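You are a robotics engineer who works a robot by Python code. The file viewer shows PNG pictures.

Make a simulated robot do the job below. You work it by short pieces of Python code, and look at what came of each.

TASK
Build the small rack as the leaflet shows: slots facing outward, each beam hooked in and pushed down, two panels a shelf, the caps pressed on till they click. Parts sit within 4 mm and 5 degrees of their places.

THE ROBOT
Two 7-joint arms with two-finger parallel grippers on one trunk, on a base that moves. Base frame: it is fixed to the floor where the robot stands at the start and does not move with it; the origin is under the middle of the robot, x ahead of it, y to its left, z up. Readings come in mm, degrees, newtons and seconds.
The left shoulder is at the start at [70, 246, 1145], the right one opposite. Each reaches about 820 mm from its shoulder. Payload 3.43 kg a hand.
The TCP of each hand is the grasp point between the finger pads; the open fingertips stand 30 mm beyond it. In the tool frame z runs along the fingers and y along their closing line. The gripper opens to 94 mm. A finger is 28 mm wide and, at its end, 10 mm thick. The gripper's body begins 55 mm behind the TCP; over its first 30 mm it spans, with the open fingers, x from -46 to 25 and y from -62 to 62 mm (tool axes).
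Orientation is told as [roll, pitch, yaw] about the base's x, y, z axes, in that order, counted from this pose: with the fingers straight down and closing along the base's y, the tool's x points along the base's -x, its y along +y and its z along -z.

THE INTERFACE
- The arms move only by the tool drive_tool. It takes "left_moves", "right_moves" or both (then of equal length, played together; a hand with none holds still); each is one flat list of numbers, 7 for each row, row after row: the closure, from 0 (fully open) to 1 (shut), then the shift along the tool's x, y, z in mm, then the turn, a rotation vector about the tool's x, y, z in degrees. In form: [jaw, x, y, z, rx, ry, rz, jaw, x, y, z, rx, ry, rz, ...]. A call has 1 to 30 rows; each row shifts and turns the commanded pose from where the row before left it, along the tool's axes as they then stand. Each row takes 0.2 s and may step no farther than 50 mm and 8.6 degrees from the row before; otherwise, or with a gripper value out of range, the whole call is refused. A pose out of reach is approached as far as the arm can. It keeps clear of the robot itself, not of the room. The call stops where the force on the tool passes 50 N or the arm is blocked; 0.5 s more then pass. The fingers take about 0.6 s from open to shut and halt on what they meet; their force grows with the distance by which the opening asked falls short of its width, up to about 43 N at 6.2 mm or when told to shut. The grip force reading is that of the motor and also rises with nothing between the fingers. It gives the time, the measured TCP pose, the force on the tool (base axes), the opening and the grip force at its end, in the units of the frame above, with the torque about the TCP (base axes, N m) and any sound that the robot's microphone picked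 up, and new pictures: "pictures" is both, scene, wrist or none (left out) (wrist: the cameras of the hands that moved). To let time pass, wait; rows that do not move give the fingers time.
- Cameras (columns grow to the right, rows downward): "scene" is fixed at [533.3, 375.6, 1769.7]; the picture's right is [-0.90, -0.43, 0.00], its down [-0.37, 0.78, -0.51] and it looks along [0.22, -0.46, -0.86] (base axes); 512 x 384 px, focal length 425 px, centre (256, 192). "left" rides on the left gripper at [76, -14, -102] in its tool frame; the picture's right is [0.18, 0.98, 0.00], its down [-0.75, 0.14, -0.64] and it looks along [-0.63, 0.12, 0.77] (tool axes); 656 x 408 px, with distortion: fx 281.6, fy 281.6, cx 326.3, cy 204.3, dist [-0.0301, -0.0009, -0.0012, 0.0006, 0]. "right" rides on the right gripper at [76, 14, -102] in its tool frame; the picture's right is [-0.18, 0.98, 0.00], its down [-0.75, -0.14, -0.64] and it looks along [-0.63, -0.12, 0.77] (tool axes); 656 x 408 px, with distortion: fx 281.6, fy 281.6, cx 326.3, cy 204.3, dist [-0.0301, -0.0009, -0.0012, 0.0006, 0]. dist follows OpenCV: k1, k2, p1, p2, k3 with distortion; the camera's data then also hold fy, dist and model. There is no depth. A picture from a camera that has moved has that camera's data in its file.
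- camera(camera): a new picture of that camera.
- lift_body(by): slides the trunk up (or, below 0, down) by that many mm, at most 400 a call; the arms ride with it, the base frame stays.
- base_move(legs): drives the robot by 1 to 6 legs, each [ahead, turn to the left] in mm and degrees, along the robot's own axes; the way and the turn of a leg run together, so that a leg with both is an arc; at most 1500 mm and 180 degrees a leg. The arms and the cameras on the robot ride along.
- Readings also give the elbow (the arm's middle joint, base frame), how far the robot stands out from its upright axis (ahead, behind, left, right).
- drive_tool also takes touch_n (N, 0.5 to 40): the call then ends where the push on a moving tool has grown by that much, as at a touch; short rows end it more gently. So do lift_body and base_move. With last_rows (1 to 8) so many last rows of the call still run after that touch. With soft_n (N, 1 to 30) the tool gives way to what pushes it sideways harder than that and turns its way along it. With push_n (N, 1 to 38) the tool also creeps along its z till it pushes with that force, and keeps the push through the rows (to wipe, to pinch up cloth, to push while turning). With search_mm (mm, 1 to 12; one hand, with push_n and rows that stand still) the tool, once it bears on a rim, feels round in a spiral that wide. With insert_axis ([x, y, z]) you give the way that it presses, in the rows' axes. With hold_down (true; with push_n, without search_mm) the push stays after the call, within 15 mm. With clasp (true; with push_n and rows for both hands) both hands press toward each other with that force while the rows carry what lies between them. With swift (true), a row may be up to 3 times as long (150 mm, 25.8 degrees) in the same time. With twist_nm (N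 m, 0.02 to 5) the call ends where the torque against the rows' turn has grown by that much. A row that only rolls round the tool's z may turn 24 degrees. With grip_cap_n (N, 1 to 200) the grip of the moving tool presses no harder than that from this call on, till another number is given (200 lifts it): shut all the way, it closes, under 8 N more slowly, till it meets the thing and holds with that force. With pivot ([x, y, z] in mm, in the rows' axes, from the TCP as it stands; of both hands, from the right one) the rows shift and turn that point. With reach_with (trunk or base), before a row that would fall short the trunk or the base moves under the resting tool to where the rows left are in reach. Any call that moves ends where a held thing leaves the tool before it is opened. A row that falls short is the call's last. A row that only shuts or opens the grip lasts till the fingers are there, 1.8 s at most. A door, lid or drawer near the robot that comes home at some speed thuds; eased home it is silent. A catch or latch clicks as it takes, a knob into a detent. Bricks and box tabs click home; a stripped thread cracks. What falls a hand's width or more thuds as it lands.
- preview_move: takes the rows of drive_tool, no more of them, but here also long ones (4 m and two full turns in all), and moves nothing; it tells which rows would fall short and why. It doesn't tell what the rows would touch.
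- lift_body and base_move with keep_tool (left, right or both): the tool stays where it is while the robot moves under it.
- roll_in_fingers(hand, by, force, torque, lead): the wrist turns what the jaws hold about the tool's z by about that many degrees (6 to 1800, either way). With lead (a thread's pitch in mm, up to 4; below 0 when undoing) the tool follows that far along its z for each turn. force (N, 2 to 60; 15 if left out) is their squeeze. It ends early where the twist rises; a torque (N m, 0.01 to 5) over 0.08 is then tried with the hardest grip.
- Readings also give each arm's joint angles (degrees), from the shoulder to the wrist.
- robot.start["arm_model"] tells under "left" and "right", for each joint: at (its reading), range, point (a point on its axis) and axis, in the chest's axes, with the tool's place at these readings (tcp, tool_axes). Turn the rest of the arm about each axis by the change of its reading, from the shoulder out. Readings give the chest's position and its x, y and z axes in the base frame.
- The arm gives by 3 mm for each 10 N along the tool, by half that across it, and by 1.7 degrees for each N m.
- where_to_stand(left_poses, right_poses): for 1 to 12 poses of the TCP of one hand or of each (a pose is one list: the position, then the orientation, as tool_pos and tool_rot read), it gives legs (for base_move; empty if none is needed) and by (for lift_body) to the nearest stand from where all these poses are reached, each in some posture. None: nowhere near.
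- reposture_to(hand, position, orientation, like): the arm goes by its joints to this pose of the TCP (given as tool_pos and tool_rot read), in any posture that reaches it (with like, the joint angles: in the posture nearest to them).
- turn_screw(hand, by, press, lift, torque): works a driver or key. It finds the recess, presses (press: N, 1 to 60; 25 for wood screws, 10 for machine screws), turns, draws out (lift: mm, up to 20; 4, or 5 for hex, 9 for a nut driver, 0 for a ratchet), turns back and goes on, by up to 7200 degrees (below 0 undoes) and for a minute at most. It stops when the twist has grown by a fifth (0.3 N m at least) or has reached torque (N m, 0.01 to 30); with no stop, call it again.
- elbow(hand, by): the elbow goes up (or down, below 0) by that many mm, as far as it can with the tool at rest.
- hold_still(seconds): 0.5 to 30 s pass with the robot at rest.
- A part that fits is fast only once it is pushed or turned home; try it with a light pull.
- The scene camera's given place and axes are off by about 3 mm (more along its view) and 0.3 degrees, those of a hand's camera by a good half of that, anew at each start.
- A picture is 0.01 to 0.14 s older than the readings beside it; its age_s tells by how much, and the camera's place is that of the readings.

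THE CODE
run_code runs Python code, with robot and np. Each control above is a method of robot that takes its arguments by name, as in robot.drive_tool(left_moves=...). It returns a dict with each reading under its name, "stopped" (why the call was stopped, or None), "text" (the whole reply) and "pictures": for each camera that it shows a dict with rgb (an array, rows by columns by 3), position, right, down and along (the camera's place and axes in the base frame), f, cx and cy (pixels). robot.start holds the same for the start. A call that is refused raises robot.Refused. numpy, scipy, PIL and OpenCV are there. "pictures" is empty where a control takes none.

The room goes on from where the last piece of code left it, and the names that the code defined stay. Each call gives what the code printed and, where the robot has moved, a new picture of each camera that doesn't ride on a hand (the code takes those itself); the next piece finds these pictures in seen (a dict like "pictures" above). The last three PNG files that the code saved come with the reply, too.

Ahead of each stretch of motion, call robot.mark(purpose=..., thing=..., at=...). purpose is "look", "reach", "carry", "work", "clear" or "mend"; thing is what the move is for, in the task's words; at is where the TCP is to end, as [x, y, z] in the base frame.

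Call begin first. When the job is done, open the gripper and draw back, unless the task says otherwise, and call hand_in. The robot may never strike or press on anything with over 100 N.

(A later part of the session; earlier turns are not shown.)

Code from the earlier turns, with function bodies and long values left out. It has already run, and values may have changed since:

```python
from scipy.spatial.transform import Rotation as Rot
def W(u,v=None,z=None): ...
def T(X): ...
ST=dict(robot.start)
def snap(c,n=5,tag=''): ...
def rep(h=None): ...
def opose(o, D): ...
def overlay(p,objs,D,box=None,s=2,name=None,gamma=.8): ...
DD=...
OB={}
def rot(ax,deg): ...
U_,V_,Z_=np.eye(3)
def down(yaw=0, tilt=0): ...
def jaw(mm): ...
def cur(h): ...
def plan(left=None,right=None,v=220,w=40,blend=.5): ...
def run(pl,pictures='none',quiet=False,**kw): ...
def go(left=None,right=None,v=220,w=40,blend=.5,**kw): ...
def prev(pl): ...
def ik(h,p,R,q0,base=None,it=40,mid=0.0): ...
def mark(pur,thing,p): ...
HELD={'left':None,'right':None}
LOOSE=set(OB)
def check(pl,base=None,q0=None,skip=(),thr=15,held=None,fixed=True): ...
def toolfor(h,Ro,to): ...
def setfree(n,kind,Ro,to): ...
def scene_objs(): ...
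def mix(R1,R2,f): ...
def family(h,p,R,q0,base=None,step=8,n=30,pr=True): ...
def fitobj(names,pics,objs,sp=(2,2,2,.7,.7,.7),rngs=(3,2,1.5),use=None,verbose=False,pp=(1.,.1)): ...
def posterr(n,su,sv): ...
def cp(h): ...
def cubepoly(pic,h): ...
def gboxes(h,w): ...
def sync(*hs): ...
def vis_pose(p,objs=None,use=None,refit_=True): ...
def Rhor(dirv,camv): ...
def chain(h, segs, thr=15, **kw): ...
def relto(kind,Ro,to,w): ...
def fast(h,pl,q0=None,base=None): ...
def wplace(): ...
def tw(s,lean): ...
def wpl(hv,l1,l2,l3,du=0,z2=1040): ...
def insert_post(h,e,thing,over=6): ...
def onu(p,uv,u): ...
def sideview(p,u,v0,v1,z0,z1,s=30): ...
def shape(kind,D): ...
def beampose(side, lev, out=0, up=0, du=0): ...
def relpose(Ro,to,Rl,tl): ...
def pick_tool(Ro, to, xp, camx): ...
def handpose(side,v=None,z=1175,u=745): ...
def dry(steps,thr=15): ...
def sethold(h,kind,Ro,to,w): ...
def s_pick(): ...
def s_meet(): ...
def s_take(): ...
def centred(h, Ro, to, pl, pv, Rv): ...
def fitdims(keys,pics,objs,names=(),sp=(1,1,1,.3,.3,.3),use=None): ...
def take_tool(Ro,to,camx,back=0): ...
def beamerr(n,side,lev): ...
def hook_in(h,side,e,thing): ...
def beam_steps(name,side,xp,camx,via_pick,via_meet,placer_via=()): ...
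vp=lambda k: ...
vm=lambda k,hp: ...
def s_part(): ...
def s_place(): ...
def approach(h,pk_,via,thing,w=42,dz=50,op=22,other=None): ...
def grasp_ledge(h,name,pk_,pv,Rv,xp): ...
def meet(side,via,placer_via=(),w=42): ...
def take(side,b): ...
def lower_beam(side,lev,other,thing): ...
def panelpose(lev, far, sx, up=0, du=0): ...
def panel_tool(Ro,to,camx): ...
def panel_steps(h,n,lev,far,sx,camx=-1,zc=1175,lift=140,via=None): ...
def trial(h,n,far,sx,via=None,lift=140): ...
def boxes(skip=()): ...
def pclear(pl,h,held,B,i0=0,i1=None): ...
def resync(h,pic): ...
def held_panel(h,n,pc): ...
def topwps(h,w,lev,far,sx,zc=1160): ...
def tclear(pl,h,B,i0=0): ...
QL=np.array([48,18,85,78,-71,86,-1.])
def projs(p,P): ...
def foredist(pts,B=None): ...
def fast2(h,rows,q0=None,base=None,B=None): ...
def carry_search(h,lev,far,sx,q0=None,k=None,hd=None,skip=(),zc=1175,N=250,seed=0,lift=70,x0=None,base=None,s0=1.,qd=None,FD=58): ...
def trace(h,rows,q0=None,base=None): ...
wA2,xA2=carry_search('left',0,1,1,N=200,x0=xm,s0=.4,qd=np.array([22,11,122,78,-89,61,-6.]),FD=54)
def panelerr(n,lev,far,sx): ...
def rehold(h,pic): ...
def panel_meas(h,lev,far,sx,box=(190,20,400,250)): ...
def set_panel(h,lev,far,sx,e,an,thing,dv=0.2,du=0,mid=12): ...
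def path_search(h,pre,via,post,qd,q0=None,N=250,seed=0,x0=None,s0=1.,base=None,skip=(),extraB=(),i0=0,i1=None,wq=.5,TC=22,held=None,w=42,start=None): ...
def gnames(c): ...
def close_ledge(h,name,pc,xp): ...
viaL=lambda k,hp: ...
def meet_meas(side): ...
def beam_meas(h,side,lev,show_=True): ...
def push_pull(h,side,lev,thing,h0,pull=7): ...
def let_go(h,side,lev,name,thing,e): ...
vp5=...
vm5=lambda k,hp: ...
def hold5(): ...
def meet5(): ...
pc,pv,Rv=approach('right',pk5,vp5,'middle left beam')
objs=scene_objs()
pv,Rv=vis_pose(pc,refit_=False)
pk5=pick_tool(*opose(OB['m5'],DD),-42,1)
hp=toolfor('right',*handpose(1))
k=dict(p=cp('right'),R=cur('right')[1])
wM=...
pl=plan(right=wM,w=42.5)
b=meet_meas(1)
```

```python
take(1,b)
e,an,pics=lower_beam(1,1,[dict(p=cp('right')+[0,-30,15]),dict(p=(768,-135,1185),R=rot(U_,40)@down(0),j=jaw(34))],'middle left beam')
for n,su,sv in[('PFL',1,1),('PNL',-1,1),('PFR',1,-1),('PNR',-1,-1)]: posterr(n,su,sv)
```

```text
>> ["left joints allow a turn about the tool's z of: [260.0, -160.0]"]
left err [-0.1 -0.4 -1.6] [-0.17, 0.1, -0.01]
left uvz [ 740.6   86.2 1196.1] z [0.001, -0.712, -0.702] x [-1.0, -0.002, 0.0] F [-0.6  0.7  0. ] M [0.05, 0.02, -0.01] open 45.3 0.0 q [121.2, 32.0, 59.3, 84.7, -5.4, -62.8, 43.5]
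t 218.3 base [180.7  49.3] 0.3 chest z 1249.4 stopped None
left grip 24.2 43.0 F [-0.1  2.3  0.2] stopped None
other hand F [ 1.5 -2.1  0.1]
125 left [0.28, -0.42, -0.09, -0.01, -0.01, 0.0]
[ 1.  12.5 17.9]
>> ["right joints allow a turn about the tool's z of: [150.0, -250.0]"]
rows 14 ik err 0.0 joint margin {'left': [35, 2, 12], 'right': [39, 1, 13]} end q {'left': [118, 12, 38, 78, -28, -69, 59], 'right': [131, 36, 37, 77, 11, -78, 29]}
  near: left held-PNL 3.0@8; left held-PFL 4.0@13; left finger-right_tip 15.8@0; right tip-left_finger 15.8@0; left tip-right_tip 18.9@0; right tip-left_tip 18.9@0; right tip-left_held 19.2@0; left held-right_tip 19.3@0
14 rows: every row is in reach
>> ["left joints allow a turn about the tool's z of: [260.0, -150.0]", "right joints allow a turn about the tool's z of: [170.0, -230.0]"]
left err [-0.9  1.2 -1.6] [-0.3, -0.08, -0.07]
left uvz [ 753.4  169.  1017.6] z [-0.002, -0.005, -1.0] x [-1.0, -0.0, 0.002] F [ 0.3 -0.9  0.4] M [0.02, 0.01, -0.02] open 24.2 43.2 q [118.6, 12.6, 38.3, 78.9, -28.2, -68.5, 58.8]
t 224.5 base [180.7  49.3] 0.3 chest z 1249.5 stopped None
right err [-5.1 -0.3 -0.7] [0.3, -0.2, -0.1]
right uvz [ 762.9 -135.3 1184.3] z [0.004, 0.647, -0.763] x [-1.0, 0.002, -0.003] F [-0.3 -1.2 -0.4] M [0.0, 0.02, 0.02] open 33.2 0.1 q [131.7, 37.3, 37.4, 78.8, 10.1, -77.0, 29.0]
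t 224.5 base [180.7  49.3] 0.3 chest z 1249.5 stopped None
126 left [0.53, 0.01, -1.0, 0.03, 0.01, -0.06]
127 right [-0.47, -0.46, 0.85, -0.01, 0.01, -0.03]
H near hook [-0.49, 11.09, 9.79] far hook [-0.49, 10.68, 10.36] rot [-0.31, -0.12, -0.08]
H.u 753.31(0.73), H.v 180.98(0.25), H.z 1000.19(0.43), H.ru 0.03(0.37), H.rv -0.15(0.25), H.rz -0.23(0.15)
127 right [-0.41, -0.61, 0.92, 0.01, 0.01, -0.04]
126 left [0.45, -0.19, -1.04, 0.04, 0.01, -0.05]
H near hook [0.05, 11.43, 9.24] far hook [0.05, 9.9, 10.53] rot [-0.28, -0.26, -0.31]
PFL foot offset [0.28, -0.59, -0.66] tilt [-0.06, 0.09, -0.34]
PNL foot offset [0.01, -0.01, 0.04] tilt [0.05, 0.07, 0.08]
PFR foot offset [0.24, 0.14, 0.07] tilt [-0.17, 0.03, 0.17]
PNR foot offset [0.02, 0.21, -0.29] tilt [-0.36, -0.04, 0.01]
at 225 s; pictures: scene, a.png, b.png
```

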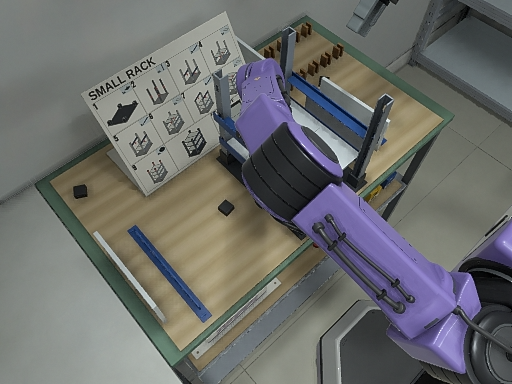

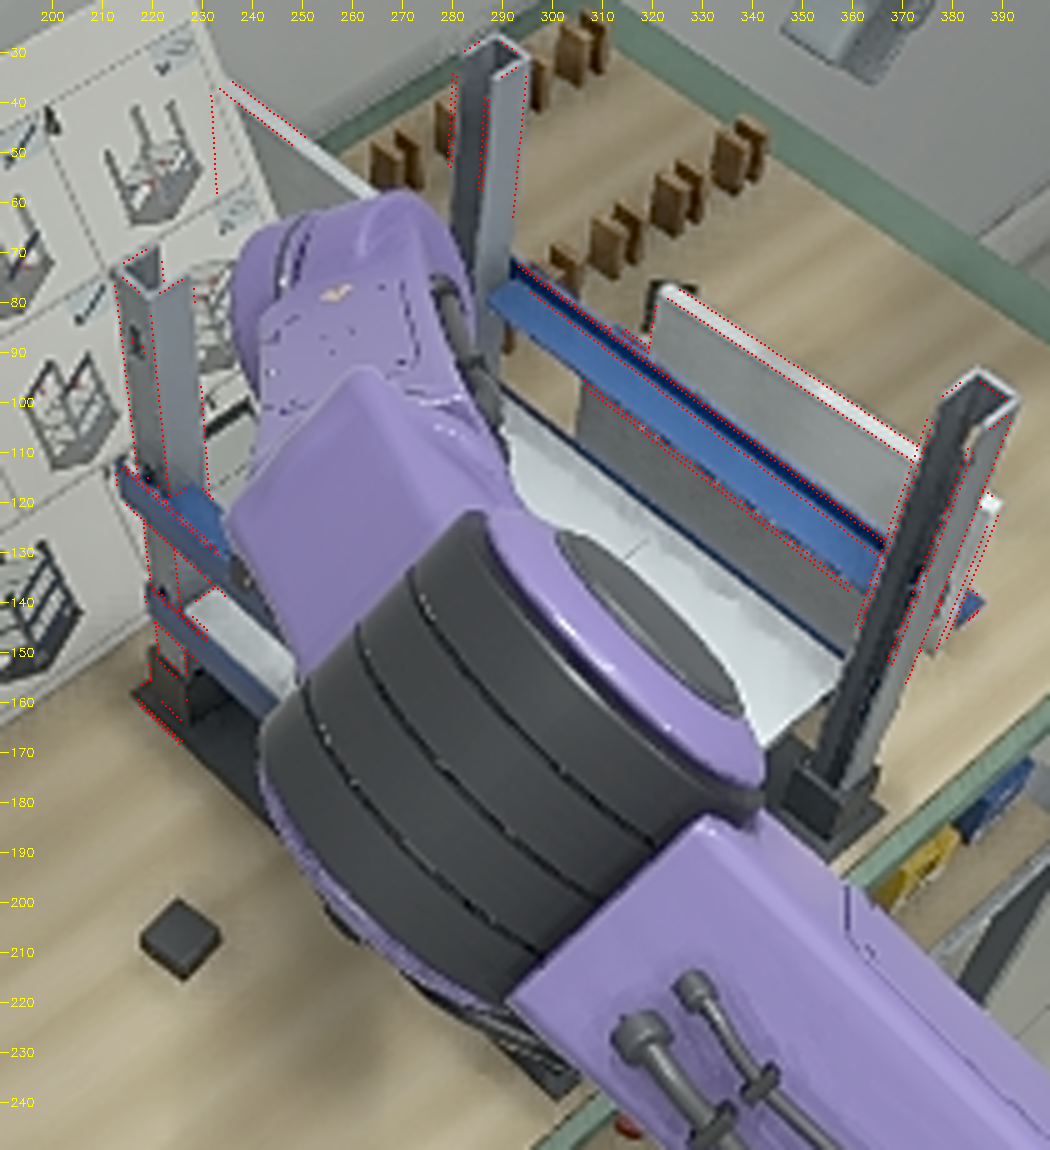

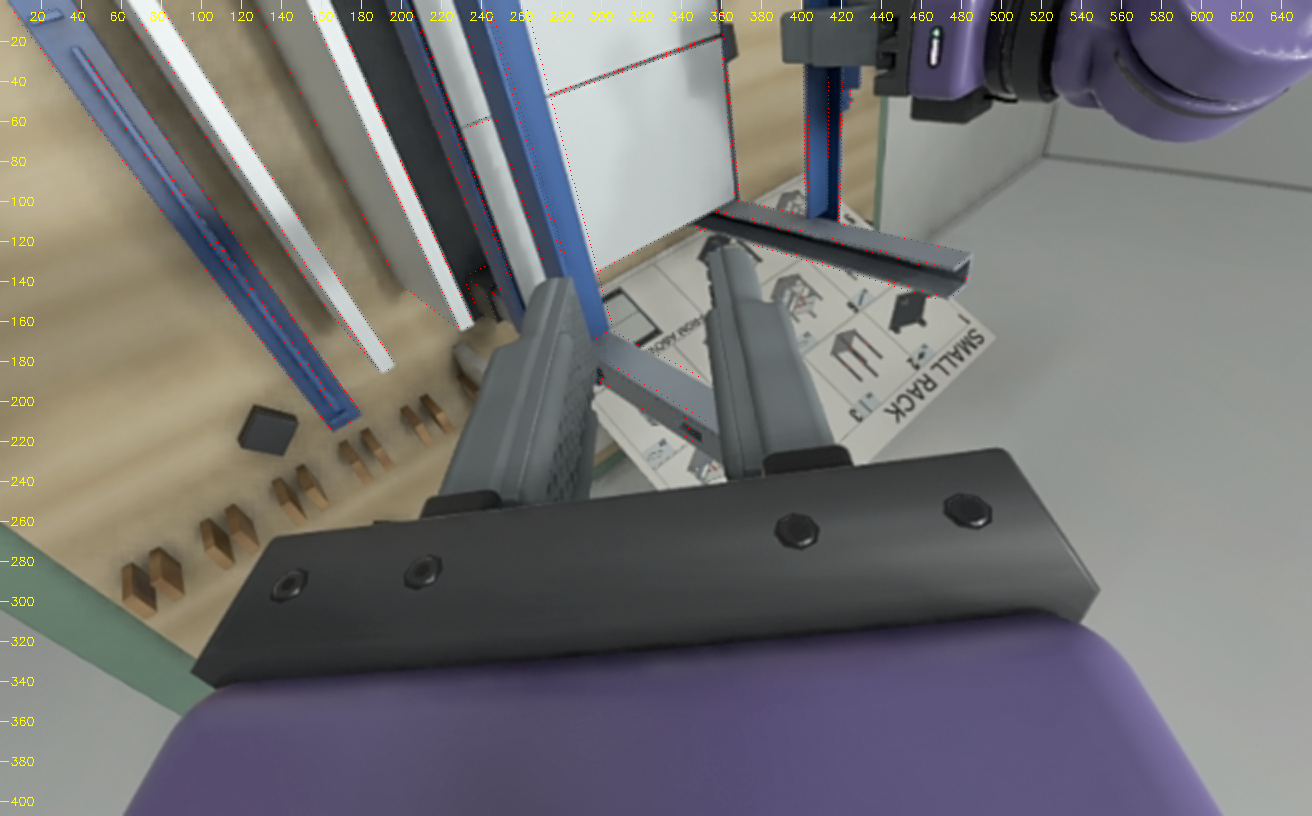

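```python
def fitposts(pics,extra=()):
    objs=scene_objs()+list(extra)
    fitobj(['PFL','PNL','PFR','PNR']+[n for n in LOOSE if n[0] in 'LR'],list(pics),objs,sp=(1,1.5,.5,.7,.5,.5),pp=(.7,.07),rngs=(3,2,1.5))
    for n,su,sv in[('PFL',1,1),('PNL',-1,1),('PFR',1,-1),('PNR',-1,-1)]: posterr(n,su,sv)
    for n in sorted(LOOSE):
        if n[0] in 'LR': beamerr(n,1 if n[0]=='L' else -1,int(n[1]))
import io,contextlib
def quiet(f,*a,**k):
    o=io.StringIO()
    with contextlib.redirect_stdout(o): r=f(*a,**k)
    print('\n'.join(l for l in o.getvalue().splitlines() if '(0.' not in l and not l[:1].isdigit()));return r
quiet(fitposts,pics,[OB['H']])
r=hook_in('left',1,[-0.2,e[1],10.2],'middle left beam');e,an=quiet(beam_meas,'left',1,1)
```

```text
PFL foot offset [0.26, -0.73, -0.76] tilt [-0.18, -0.0, -0.31]
PNL foot offset [0.01, -0.01, 0.04] tilt [0.05, 0.07, 0.08]
PFR foot offset [0.61, 0.52, -0.09] tilt [0.49, -0.06, 0.18]
PNR foot offset [0.08, -0.1, -0.35] tilt [0.08, -0.08, -0.0]
L0 near hook [0.69, 1.02, 0.51] far hook [0.68, 0.51, 1.12] rot [0.39, -0.12, -0.1]
R0 near hook [0.7, -0.98, 0.52] far hook [0.7, -1.45, 1.0] rot [-0.48, -0.1, -0.1]
R1b near hook [0.32, -2.09, 0.54] far hook [0.32, -2.12, 0.96] rot [-0.07, -0.09, -0.01]
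>> ["left joints allow a turn about the tool's z of: [260.0, -140.0]"]
left err [-1.   2.3 -1.3] [0.0, -0.18, 0.03]
left uvz [ 753.5  156.9 1019.7] z [0.0, 0.0, -1.0] x [-1.0, -0.002, 0.0] F [-0.7  2.4  0.3] M [0.07, -0.06, 0.0] open 24.2 42.7 q [118.6, 10.7, 38.6, 77.8, -27.1, -69.2, 59.8]
t 225.9 base [180.7  49.3] 0.3 chest z 1250.4 stopped None
travel [  0.1 -12.1   2.1] wanted [0.2, np.float64(-10.667138502638576), 1.8000000000000007]
H near hook [-0.14, -1.1, 12.75] far hook [-0.14, -1.11, 13.42] rot [-0.11, -0.14, -0.0]
H near hook [-0.22, -0.66, 11.72] far hook [-0.23, -1.3, 13.45] rot [-0.04, -0.35, -0.13]
at 226 s; pictures: scene, a.png
```

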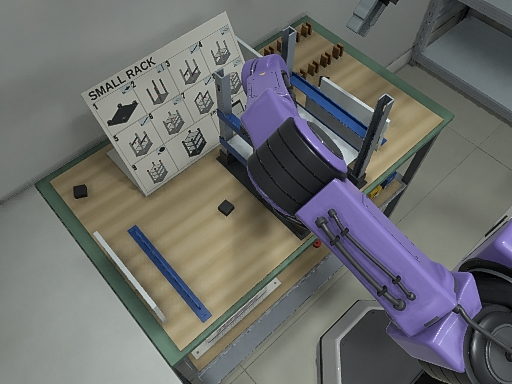

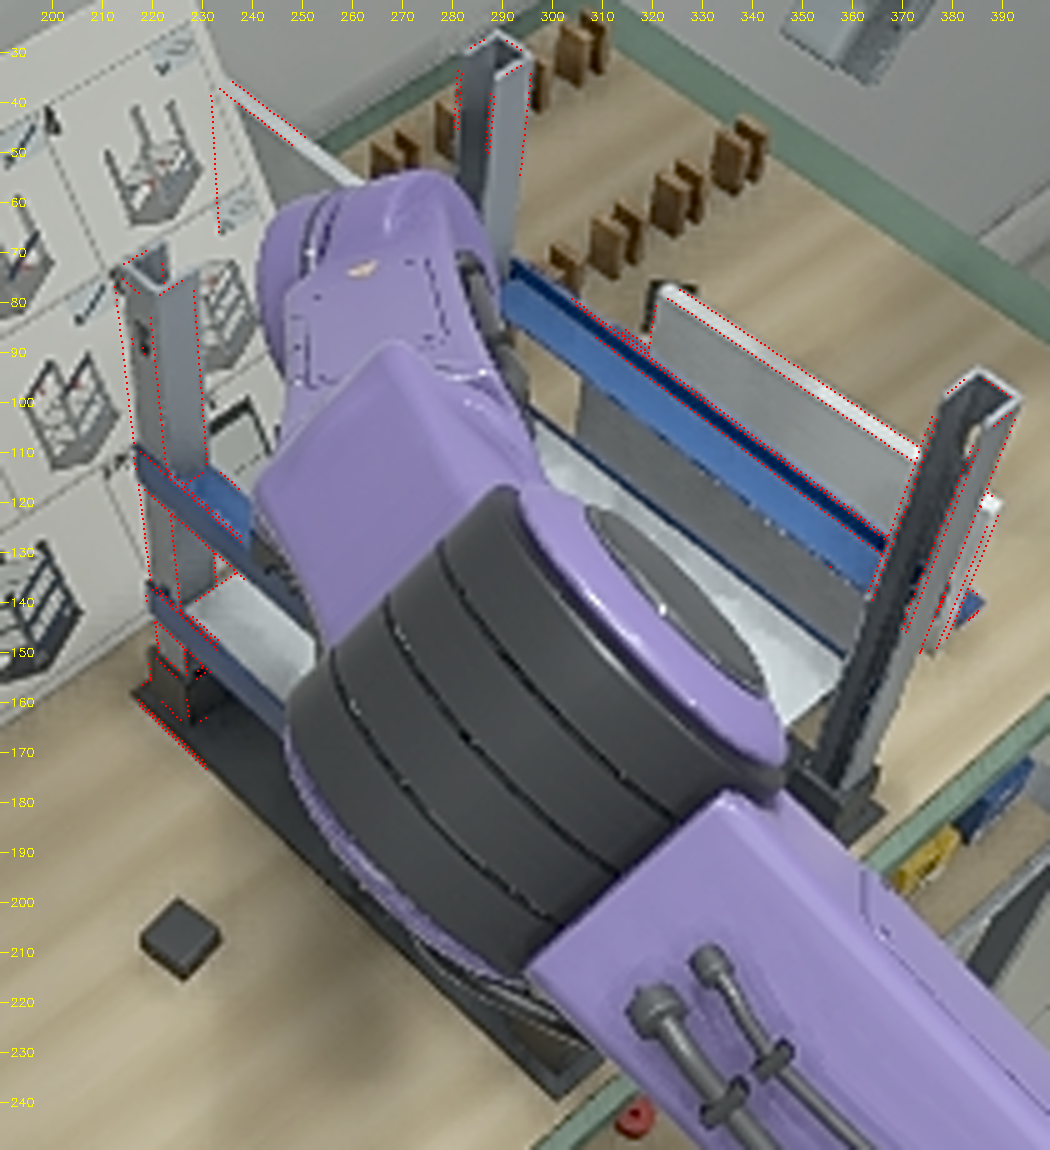

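```python
e=quiet(push_pull,'left',1,1,'middle left beam',12.3,6)
```

```text
>> ["left joints allow a turn about the tool's z of: [260.0, -140.0]"]
pushed [  0.5  -0.6 -10.7] F [ 1.   5.1 21.2] None
H near hook [-0.22, -1.59, 1.86] far hook [-0.22, -1.57, 1.58] rot [0.11, 0.06, 0.0]
H near hook [-0.07, -1.26, 0.96] far hook [-0.07, -1.47, 1.24] rot [0.18, -0.06, -0.04]
>> ["left joints allow a turn about the tool's z of: [260.0, -150.0]"]
pulled [-1.   6.2  0.9] F [ 1.3 -3.8 -0.9]
H near hook [-0.31, 2.78, 2.88] far hook [-0.31, 2.78, 3.32] rot [-0.4, -0.09, -0.0]
H near hook [0.39, 3.02, 2.16] far hook [0.39, 2.99, 2.03] rot [-0.35, 0.03, -0.01]
at 229 s; pictures: scene, a.png
```

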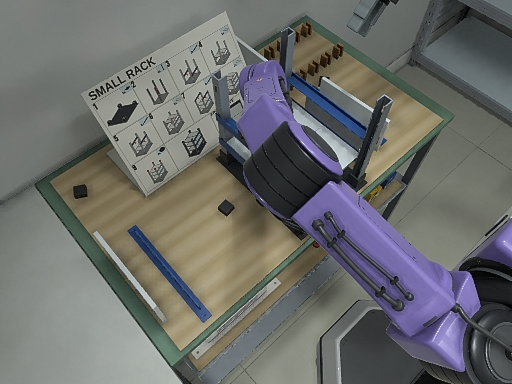

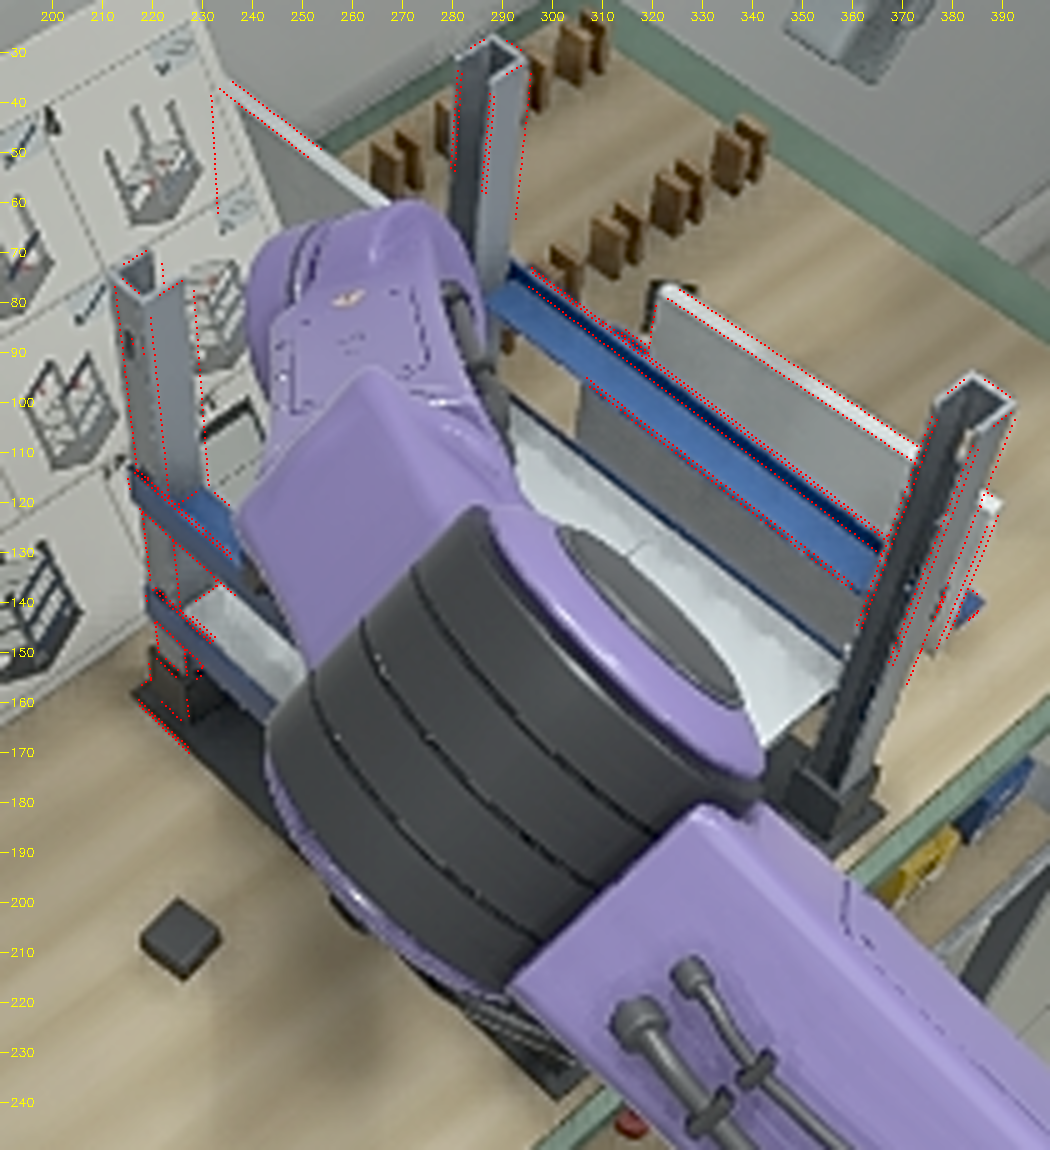

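```python
def let_go(h,side,lev,name,thing,e,over=1.8):
    p0=cp(h)+[0,-e[1]-side*over,-max(0,e[2])-.5];mark('clear',thing+': let go',p0+[0,0,70])
    go(**{h:[dict(p=p0,t=.4),dict(j=jaw(40),t=.4)]},blend=.01,quiet=True);print(T(ST[h+'_wrist_force']),ST[h+'_opening'])
    HELD[h]=None;setfree(name,'beam',*beampose(side,lev,up=.8));LOOSE.add(name)
let_go('left',1,1,'L1b','middle left beam',e)
kl=panel_tool(*opose(OB['n1'],DD),-1);kr=panel_tool(*opose(OB['n4'],DD),-1);print(kl['p'],kr['p'])
pl0=cp('left')
pl=plan(left=[dict(p=pl0+[0,0,62],v=150),dict(p=(770,360,1075)),dict(kl,p=kl['p']+[0,-10,95]),dict(kl,p=kl['p']+[0,0,65],j=jaw(34))],right=[dict(kr,p=kr['p']+[0,0,120]),dict(kr,p=kr['p']+[0,0,65],j=jaw(34))]);check(pl,thr=25);r=prev(pl)
q,e_,pts=ik('left',W(*kl['p']),kl['R'],np.array([90,40,60,50,-50,-70,50.]),it=200);print(q.round(),e_)
```

```text
>> ["left joints allow a turn about the tool's z of: [260.0, -150.0]"]
[ 0.6 -0.2  0.8] 40.1
[784.7 544.1 916.1] [ 774.1 -163.7  916.1]
rows 15 ik err 0.0 joint margin {'left': [34, 2, 0], 'right': [36, 2, 12]} end q {'left': [105, 42, 36, 49, -28, -79, 15], 'right': [119, 13, 21, 76, -17, -59, 34]}
  near: left tip-L1b 7.5@0; left finger-L1b 7.8@0; right tip-n4 20.9@14; left tip-n1 20.9@14
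15 rows: every row is in reach
[ 85.  44.  64.  41. -46. -81.  17.] 0.004563103997542981
at 231 s; pictures: scene
```

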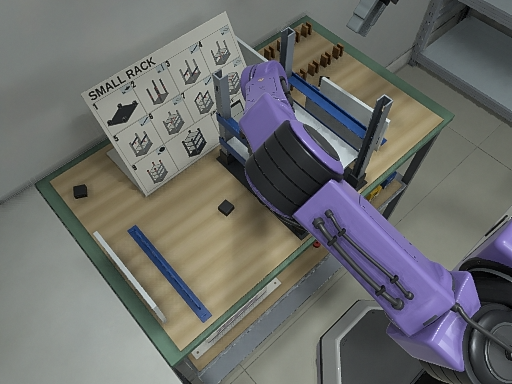

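```python
mark('reach','panels for the middle shelf',kl['p']);run(pl,quiet=True);rep()
a=snap('left');b=snap('right');s=snap('scene',8)
objs=scene_objs();fitobj([],[a,b],objs,pp=(.7,.07))
quiet(fitposts,[a,b,s]);fitobj(['n1','n4','S0f','S0n'],[a,b,s],objs,sp=(1,1,.5,.3,.3,.4),pp=(.7,.07),rngs=(2.5,1.5));panelerr('S0f',0,1,1);panelerr('S0n',0,0,-1)
overlay(a,objs,DD,name='a.png');overlay(b,objs,DD,name='b.png');overlay(s,objs,DD,(190,20,400,250),5,name='c.png',gamma=.7)
```

```text
>> ["left joints allow a turn about the tool's z of: [200.0, -170.0]", "right joints allow a turn about the tool's z of: [170.0, -230.0]"]
left uvz [783.5 543.4 980.8] z [0.003, 0.0, -1.0] x [-1.0, -0.009, -0.003] F [-0.6 -0.   0.3] M [-0.01, 0.02, -0.03] open 33.8 0.0 q [105.5, 42.3, 34.4, 49.5, -27.0, -78.2, 15.0]
right uvz [ 771.2 -162.1  981.6] z [0.005, 0.0, -1.0] x [-0.998, -0.056, -0.005] F [-0.3 -0.1  0.5] M [0.02, -0.01, 0.02] open 33.2 0.1 q [120.1, 12.9, 20.2, 77.2, -16.5, -57.8, 33.9]
t 234.4 base [180.6  49.4] 0.3 chest z 1249.7 stopped None
138 left [0.12, 0.32, -0.2, 0.03, -0.01, 0.02]
139 right [0.2, 0.1, -0.51, 0.01, -0.02, -0.01]
PFL foot offset [0.3, -0.73, -0.74] tilt [-0.11, 0.04, -0.32]
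PNL foot offset [-0.01, -0.0, 0.02] tilt [-0.0, 0.07, 0.08]
PFR foot offset [0.57, 0.78, -0.07] tilt [0.44, 0.05, 0.15]
PNR foot offset [0.16, 0.35, -0.31] tilt [-0.3, -0.11, -0.0]
L0 near hook [0.69, 0.71, 0.59] far hook [0.69, 0.53, 1.05] rot [0.49, -0.09, -0.04]
L1b near hook [-0.05, 0.8, 0.8] far hook [-0.05, 0.89, 0.67] rot [0.0, 0.03, 0.02]
R0 near hook [0.7, -0.52, 0.35] far hook [0.7, -0.98, 1.05] rot [-0.74, -0.14, -0.09]
R1b near hook [0.26, -0.36, 1.05] far hook [0.26, -0.85, 0.22] rot [-0.37, 0.17, -0.1]
n1.u 760.76(0.99), n1.v 543.99(0.25), n1.a 0.44(0.13)
n4.u 750.23(0.67), n4.v -165.25(0.16), n4.a 3.26(0.14)
S0f.u 879.20(0.43), S0f.v 56.89(0.51), S0f.z 909.67(0.40), S0f.ru -0.09(0.26), S0f.rv 0.02(0.24), S0f.rz -0.16(0.20)
S0n.u 753.24(0.48), S0n.v 56.84(0.39), S0n.z 909.24(0.43), S0n.ru -0.11(0.26), S0n.rv -0.01(0.29), S0n.rz 0.03(0.32)
138 left [0.14, 0.39, -0.07, 0.03, -0.01, 0.01]
139 right [-0.17, 0.16, 0.1, 0.03, -0.0, 0.01]
S0f centre [0.8, 0.9, -0.57] rot [-0.05, -0.39, -0.43]
S0n centre [0.84, 0.43, -0.76] rot [-0.25, -0.17, 0.1]
at 234 s; pictures: scene, a.png, b.png, c.png
```

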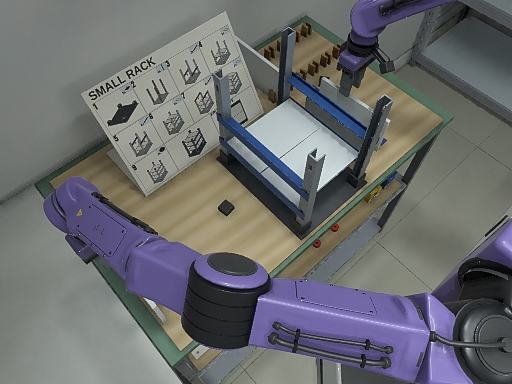

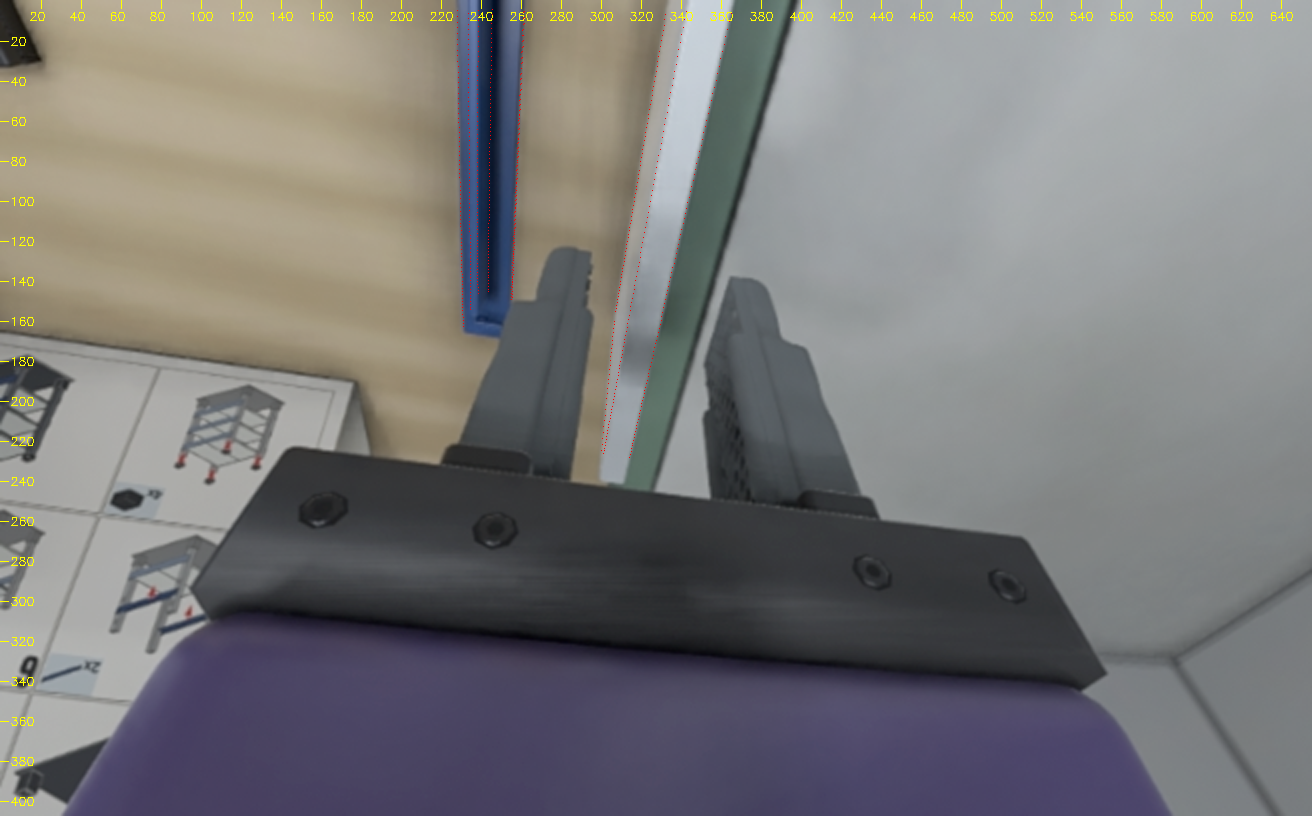

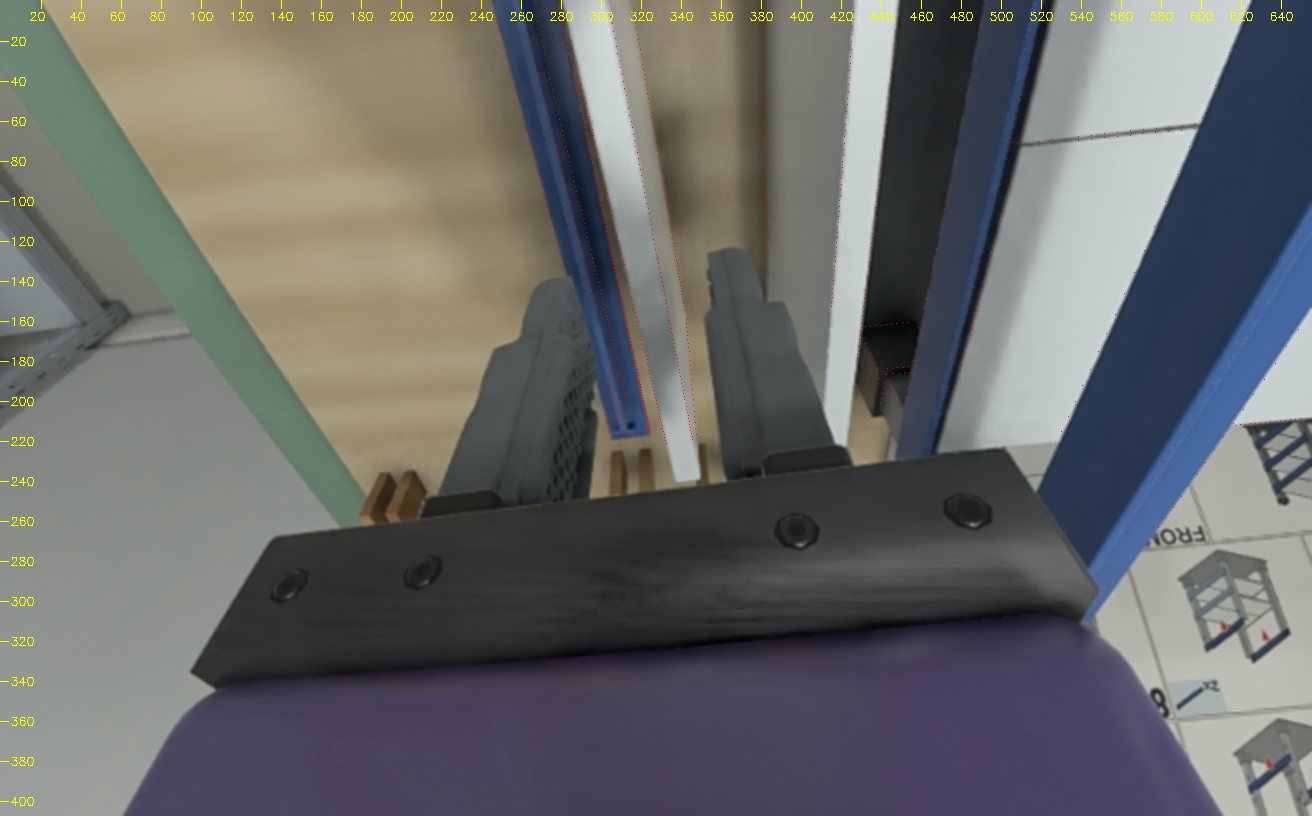

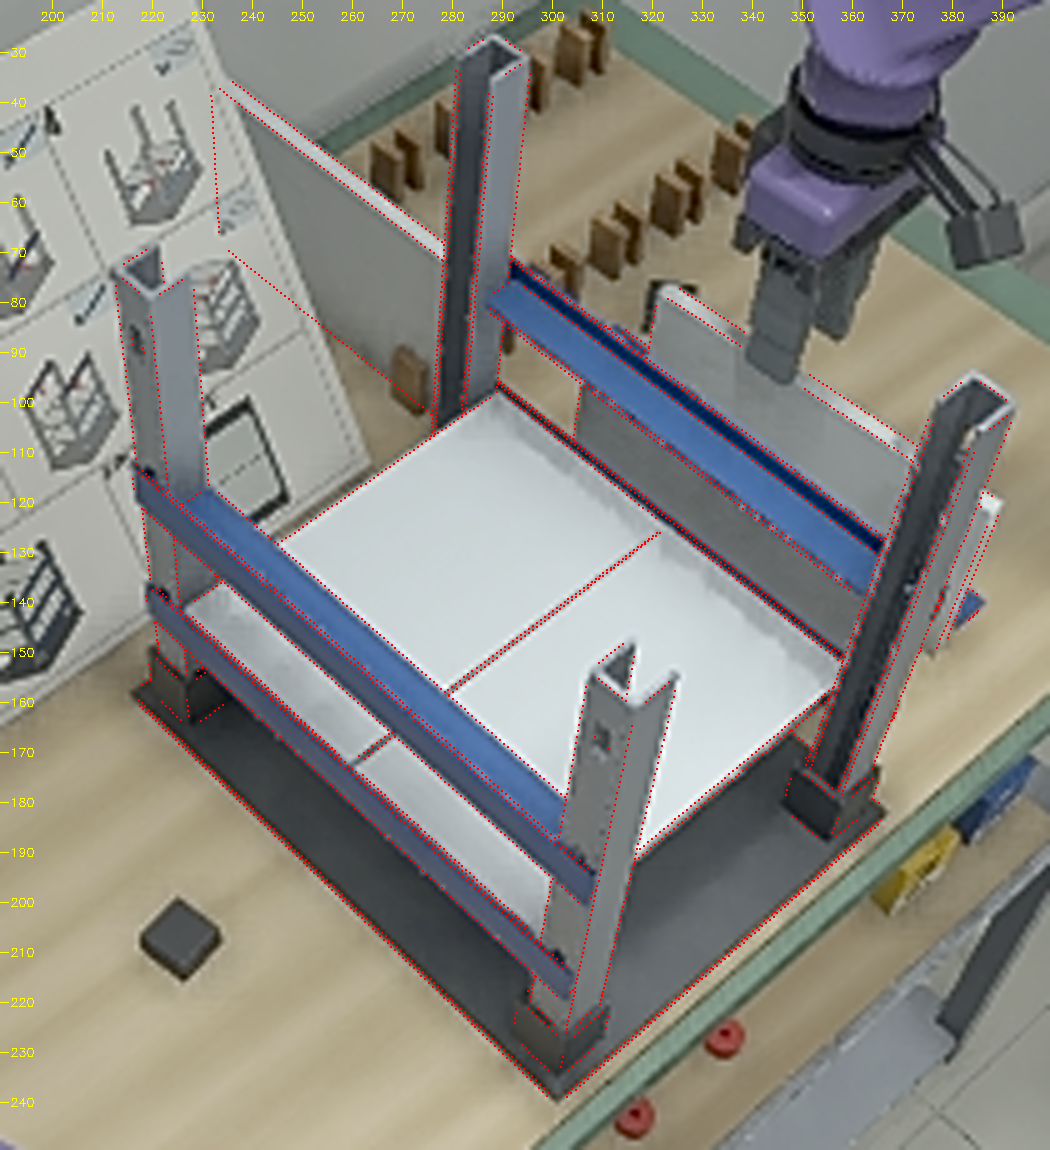

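```python
kl=panel_tool(*opose(OB['n1'],DD),-1);kr=panel_tool(*opose(OB['n4'],DD),-1)
resync('left',a);resync('right',b);print(cp('left')-kl['p'],cp('right')-kr['p'])
mark('reach','panels for the middle shelf',kl['p'])
go(left=[dict(kl,v=110,j=jaw(26))],right=[dict(kr,v=110,j=jaw(26))],blend=.3,quiet=True)
a=snap('left');b=snap('right');fitobj([],[a,b],scene_objs(),pp=(.7,.07))
for h,pc,k in(('left',a,kl),('right',b,kr)):
    pv,Rv=vis_pose(pc,refit_=False);dd=T(pv)-k['p'];print(h,np.round(dd,2),np.round(T(Rot.from_matrix(Rv@k['R'].T).as_rotvec(degrees=True)),2).tolist());assert abs(dd[1])<2.5
r=go(left=[dict(j=1,t=.2)],right=[dict(j=1,t=.2)],blend=.01)
held_panel('left','n1',a);held_panel('right','n4',b)
```

```text
[-2.1 -0.7 64.6] [-2.4  1.5 65.3]
>> ["left joints allow a turn about the tool's z of: [190.0, -180.0]", "right joints allow a turn about the tool's z of: [170.0, -230.0]"]
141 left [0.07, 0.53, 0.45, 0.01, 0.0, -0.01]
142 right [-0.07, -0.06, 0.51, -0.02, 0.03, 0.0]
left [1.3 0.8 0.2] [-0.04, -0.07, 0.07]
right [ 1.1 -0.2 -0.2] [-0.27, -0.48, 0.01]
>> ["left joints allow a turn about the tool's z of: [190.0, -180.0]", "right joints allow a turn about the tool's z of: [170.0, -230.0]"]
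left err [1.1 0.3 1.7] [-0.1, -0.0, 0.06]
left uvz [785.9 544.4 917.8] z [0.0, -0.002, -1.0] x [-1.0, -0.009, 0.0] F [ 0.6  1.2 -0.2] M [0.06, 0.15, -0.01] open 14.0 39.6 q [93.8, 38.2, 36.2, 39.9, -23.9, -73.7, 9.3]
t 238.1 base [180.7  49.3] 0.3 chest z 1249.7 stopped None
right err [ 0.9 -0.5  0. ] [-0.18, -0.41, -0.06]
right uvz [ 775.1 -164.4  916.1] z [0.007, -0.003, -1.0] x [-0.998, -0.056, -0.007] F [-0.7  0.5  0.2] M [0.02, -0.15, -0.03] open 13.9 41.7 q [110.8, 10.8, 19.1, 71.7, -18.2, -51.9, 31.4]
t 238.1 base [180.7  49.3] 0.3 chest z 1249.7 stopped None
left held [25.4, -0.0, 106.01]
right held [25.96, 0.0, 105.45]
at 238 s; pictures: scene
```

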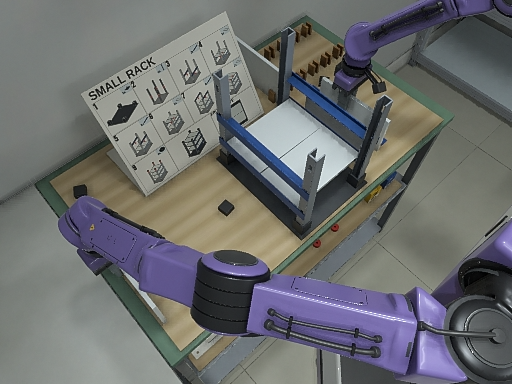

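```python
_boxes0=boxes
def boxes(skip=()):
    B=_boxes0(skip)
    for n in LOOSE:
        if n[0] in 'LR' and n not in skip: B.append((np.array([753.4,56.3+(1 if n[0]=='L' else -1)*101.5,901.3+90*int(n[1])]),np.array([152,12.5,13.])))
    return B
k=toolfor('left',*panelpose(1,1,1))
for q,e_,pts in family('left',W(*k['p']),k['R'],QL,step=12,pr=False)[::2]: print('  ',np.round(q).astype(int),'elbow',pts[3].round(),'axis to post',round(foredist(pts)))
wA,xA=carry_search('left',1,1,1,N=450,x0=xA2*.7,s0=1.,qd=np.array([24,16,122,98,-76,70,-26.]),FD=54)
print([np.round(T(x['R'][:,2]),2).tolist() for x in wA[1:3]])
```

```text
[108 -18  22  95  -9 101  39] elbow [ 520.  200. 1307.] axis to post 38
   [102  -6  31  95 -22 106  27] elbow [ 537.  251. 1286.] axis to post 25
   [ 95   4  41  95 -34 107  15] elbow [ 543.  300. 1252.] axis to post 22
   [ 85  13  53  95 -45 106   4] elbow [ 536.  341. 1207.] axis to post 23
   [ 73  20  67  95 -54 101  -5] elbow [ 517.  371. 1157.] axis to post 27
   [ 60  23  82  95 -62  94 -12] elbow [ 489.  385. 1107.] axis to post 32
   [ 46  23  98  95 -68  85 -17] elbow [ 454.  385. 1060.] axis to post 39
   [ 33  20 113  95 -73  74 -21] elbow [ 414.  371. 1020.] axis to post 46
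   [ 21  13 127  95 -77  62 -25] elbow [370. 341. 987.] axis to post 54
   [ 10   3 140  95 -82  49 -28] elbow [326. 296. 968.] axis to post 60
left top q [145 -23  27 113  15  81  53] end q [110 -23  18  95  -3  98  45] elbow [ 509.  177. 1313.] clear 33 25 fore 49 margin 0 dq 14 rows 22 L 626 J 146.4
time 36 [[786.0, 545.0, 986.0], [792.0, 426.0, 1037.0], [778.0, 243.0, 1229.0], [758.0, 82.0, 1203.0], [758.0, 82.0, 1160.0]]
[[0.11, -0.25, -0.96], [0.88, -0.32, -0.35]]
at 238 s; pictures: none, as the robot has not moved
```

```python
print([(np.round(T(x['R'][:,2]),2).tolist(),np.round(T(x['R'][:,0]),2).tolist()) for x in wA2[1:3]])
pl0=cp('left');Rl0=cur('left')[1];aL=toolfor('left',*panelpose(1,1,1,up=203,du=-14));cL=toolfor('left',*panelpose(1,1,1))
lowL=[(W(*(aL['p']-[0,0,d_])),aL['R'],1) for d_ in(60,120,180)]+[(W(*cL['p']),cL['R'],1)]
res=[]
import itertools
for yaw,til,v2,u2,f1 in itertools.product((-30,-50,-70),(80,95),(240,330),(760,700),(.35,)):
    Ra=rot(Z_,yaw)@rot(V_,90-til)@aL['R'];Rb=mix(Rl0,Ra,f1)
    w_=[dict(p=pl0+[0,0,60]),dict(p=np.array([(u2+780)/2,490,1080.]),R=Rb),dict(p=np.array([u2,v2,1205.]),R=Ra),aL]
    rows=plan(left=w_,w=42)['left'];q,mm,me,dq,fd,pts=fast2('left',rows);q2,_,_,_,fd2,pts=fast2('left',lowL,q)
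    print(yaw,til,v2,u2,np.round(q2).astype(int),pts[3].round(),'m',round(mm),'dq',round(dq),'fd',round(fd),round(fd2),'tool',round(tclear({'left':rows[2:]},'left',boxes())),'panel',round(pclear({'left':rows[2:]},'left',HELD['left'],boxes())),len(rows));res.append(w_)
```

```text
[([0.13, -0.92, -0.37], [-0.89, 0.06, -0.46]), ([0.87, -0.48, 0.09], [-0.49, -0.87, 0.05])]
-30 80 240 760 [108 -18  22  95  -9 101  40] [ 520.  200. 1308.] m 17 dq 21 fd 90 38 tool 36 panel 55 20
-30 80 240 700 [  19   18  124  109 -164  -67  172] [358. 363. 987.] m 0 dq 64 fd 69 63 tool 34 panel 32 20
-30 80 330 760 [108 -18  22  95  -9 101  40] [ 520.  199. 1308.] m 9 dq 27 fd 89 39 tool 35 panel 63 22
-30 80 330 700 [  19   18  124  109 -164  -67  172] [358. 363. 987.] m 0 dq 66 fd 69 63 tool 34 panel 70 22
-30 95 240 760 [ 59  23  83  95 -62  93 -12] [ 488.  386. 1105.] m 18 dq 32 fd 80 33 tool 27 panel 52 21
-30 95 240 700 [ 170  147  -52  126 -164  -80  172] [225. 435. 995.] m 0 dq 86 fd 146 196 tool 25 panel 36 21
-30 95 330 760 [  33   20  112   95  149  -75 -160] [ 415.  371. 1020.] m 0 dq 70 fd 67 46 tool 26 panel 61 23
-30 95 330 700 [ 95   4  41  95 -34 107  15] [ 543.  299. 1252.] m 9 dq 22 fd 87 22 tool 27 panel 74 23
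-50 80 240 760 [ 89  10  48  95 -42 106   8] [ 540.  328. 1223.] m 19 dq 20 fd 90 23 tool 36 panel 55 21
-50 80 240 700 [101  -4  33  95 -25 106  24] [ 539.  263. 1278.] m 12 dq 21 fd 93 24 tool 35 panel 19 21
-50 80 330 760 [ 85  13  53  95 -46 105   4] [ 536.  342. 1206.] m 17 dq 23 fd 88 23 tool 34 panel 63 21
-50 80 330 700 [107 -15  24  95 -12 102  37] [ 524.  211. 1304.] m 6 dq 38 fd 91 34 tool 34 panel 45 21
-50 95 240 760 [ 10   3 140  95 -82  49 -28] [326. 296. 968.] m 0 dq 55 fd 69 60 tool 24 panel 58 22
-50 95 240 700 [  33   20  112   95  149  -75 -160] [ 415.  371. 1020.] m 0 dq 56 fd 67 46 tool 27 panel 23 22
-50 95 330 760 [  33   20  112   95  149  -75 -160] [ 415.  371. 1020.] m 0 dq 70 fd 67 46 tool 28 panel 61 22
-50 95 330 700 [  33   20  112   95  149  -75 -160] [ 415.  371. 1020.] m 0 dq 72 fd 67 46 tool 28 panel 50 22
-70 80 240 760 [ 66  22  75  95 -58  97  -8] [ 504.  380. 1131.] m 20 dq 18 fd 87 30 tool 34 panel 35 23
-70 80 240 700 [ 70  21  71  95 -57  99  -7] [ 510.  376. 1143.] m 15 dq 18 fd 90 28 tool 34 panel 9 23
-70 80 330 760 [ 63  23  79  95 -60  95 -10] [ 496.  383. 1118.] m 18 dq 25 fd 84 31 tool 34 panel 61 23
-70 80 330 700 [ 70  21  70  95 -56  99  -6] [ 512.  375. 1145.] m 14 dq 26 fd 90 28 tool 34 panel 46 23
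-70 95 240 760 [  9   2 142  95 -82  47 -29] [320. 288. 967.] m 0 dq 42 fd 69 61 tool 25 panel 36 24
-70 95 240 700 [  33   20  112   95  149  -75 -160] [ 415.  371. 1020.] m 0 dq 62 fd 67 46 tool 27 panel 9 24
-70 95 330 760 [  33   20  112   95  149  -75 -160] [ 415.  371. 1020.] m 0 dq 78 fd 67 46 tool 26 panel 71 24
-70 95 330 700 [  33   20  112   95  149  -75 -160] [ 415.  371. 1020.] m 0 dq 67 fd 67 46 tool 28 panel 59 24
at 238 s; pictures: none, as the robot has not moved
```

```python
viaL2=[dict(p=np.array([770,470,1060.]),R=wA2[1]['R']),dict(p=np.array([805,230,1220.]),R=wA2[2]['R'])]
qt=ik('left',W(*aL['p']),aL['R'],np.array([24,16,122,98,-76,70,-26.]),it=100)[0];print(qt.round())
wA,xA=path_search('left',[dict(p=pl0+[0,0,50])],viaL2,[aL],qt,N=450,held=HELD['left'],i0=2,s0=.6,TC=22,wq=.6)
print([np.round(T(x['R'][:,2]),2).tolist() for x in wA[1:3]])
rows=plan(left=wA,w=42)['left'];trace('left',rows);q=fast2('left',rows)[0];trace('left',lowL,q)
```

```text
[ 36.  12. 131. 115. -58.  84. -62.]
left end q [ 45  19 123 115 -56  91 -56] elbow [ 462.  367. 1062.] clear 27 40 fore 63 margin 13 dq 26 err 0.0 rows 23 L 624 J 100.8
time 29 [[786.0, 545.0, 966.0], [772.0, 480.0, 1084.0], [839.0, 237.0, 1214.0], [758.0, 82.0, 1203.0]]
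[[0.3, -0.69, -0.66], [0.8, -0.6, 0.02]]
0 [786. 545. 926.] [ 96  39  36  42 -25 -74  10] [ 488.  467. 1250.] 352
2 [785. 538. 975.] [105  45  36  51 -25 -75  10] [ 468.  489. 1283.] 380
4 [ 780.  518. 1015.] [110  54  42  59 -20 -75   1] [ 433.  521. 1293.] 412
6 [ 776.  498. 1052.] [110  61  49  63 -11 -77  -8] [ 406.  541. 1286.] 434
8 [ 777.  468. 1088.] [109  65  54  66  -1 -77 -13] [ 391.  551. 1279.] 439
10 [ 790.  415. 1119.] [109  68  57  76   3 -64 -10] [ 380.  557. 1278.] 409
12 [ 806.  357. 1149.] [108  69  59  86   8 -45  -9] [ 377.  559. 1276.] 355
14 [ 822.  300. 1180.] [103  68  67  95  17 -24 -17] [ 385.  555. 1268.] 290
16 [ 832.  242. 1206.] [ 72  63 105 103  30   2 -41] [ 401.  544. 1209.] 213
18 [ 808.  176. 1210.] [ 45  46 134 115  -8  41 -43] [ 420.  490. 1111.] 114
20 [ 773.  109. 1205.] [ 44  27 128 118 -42  77 -51] [ 451.  408. 1069.] 64
22 [ 758.   82. 1203.] [ 45  19 123 115 -56  91 -56] [ 462.  367. 1062.] 65
0 [ 758.   82. 1143.] [ 40  21 120 112 -60  85 -47] [ 441.  375. 1043.] 53
2 [ 758.   82. 1023.] [ 32  21 114 101 -72  77 -27] [ 410.  377. 1019.] 57
3 [ 772.   82. 1000.] [ 33  20 113  95 -73  74 -21] [ 413.  371. 1019.] 46
at 238 s; pictures: none, as the robot has not moved
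```

```python
pl=plan(left=wA,w=32,v=200);check(pl,thr=30);r=prev(pl);assert 'every row' in r['text']
mark('carry','far panel of the middle shelf',cL['p']);run(pl,quiet=True);rep('left')
def top_meas(h,lev,far,sx):
    o='right' if h=='left' else 'left';a=snap(h);s=snap('scene',8);b=snap(o)
    fitobj([],[a,b],scene_objs(),pp=(.7,.07));pv,Rv=vis_pose(a,refit_=False)
    setfree('H','panel',Rv@HELD[h]['R'],pv+Rv@HELD[h]['t']);objs=scene_objs()+[OB['H']];panelerr('H',lev,far,sx)
    fitobj(['H'],[a,s],objs,sp=(1.2,1.2,1,.4,.4,.4),pp=(.7,.07),rngs=(2,1.5));panelerr('H',lev,far,sx);rehold(h,a)
    overlay(s,objs,DD,(150,0,450,260),4,name='a.png');return a,s,b
pics=quiet(top_meas,'left',1,1,1);trace('left',lowL)
```

```text
rows 29 ik err 0.0 joint margin {'left': [13, 3, 23]} end q {'left': [44, 18, 124, 115, -56, 90, -56]}
  near: left held-table 8.4@0; left fore-PNL 19.7@26; left wrist-PNL 26.1@25
29 rows: every row is in reach
>> ["left joints allow a turn about the tool's z of: [210.0, -180.0]"]
left uvz [ 757.2   82.2 1204.2] z [1.0, -0.003, -0.002] x [-0.003, -1.0, 0.005] F [-0.1 -0.2 -1.8] M [0.05, 0.06, 0.0] open 14.0 39.8 q [54.1, 23.8, 115.5, 115.4, -51.8, 95.4, -49.6]
t 244.3 base [180.6  49.4] 0.3 chest z 1249.9 stopped None
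H centre [-13.71, 0.1, 205.26] rot [-0.26, 0.07, -0.23]
H centre [-13.77, 0.85, 204.74] rot [-0.12, 0.02, -0.27]
left held [24.69, 0.44, 106.08]
0 [ 758.   82. 1143.] [ 49  25 111 112 -58  91 -42] [ 465.  394. 1077.] 48
2 [ 758.   82. 1023.] [ 41  24 104 101 -69  84 -24] [ 438.  390. 1047.] 52
3 [ 772.   82. 1000.] [ 41  23 103  95 -70  81 -19] [ 440.  382. 1045.] 41
at 244 s; pictures: scene, a.png
```

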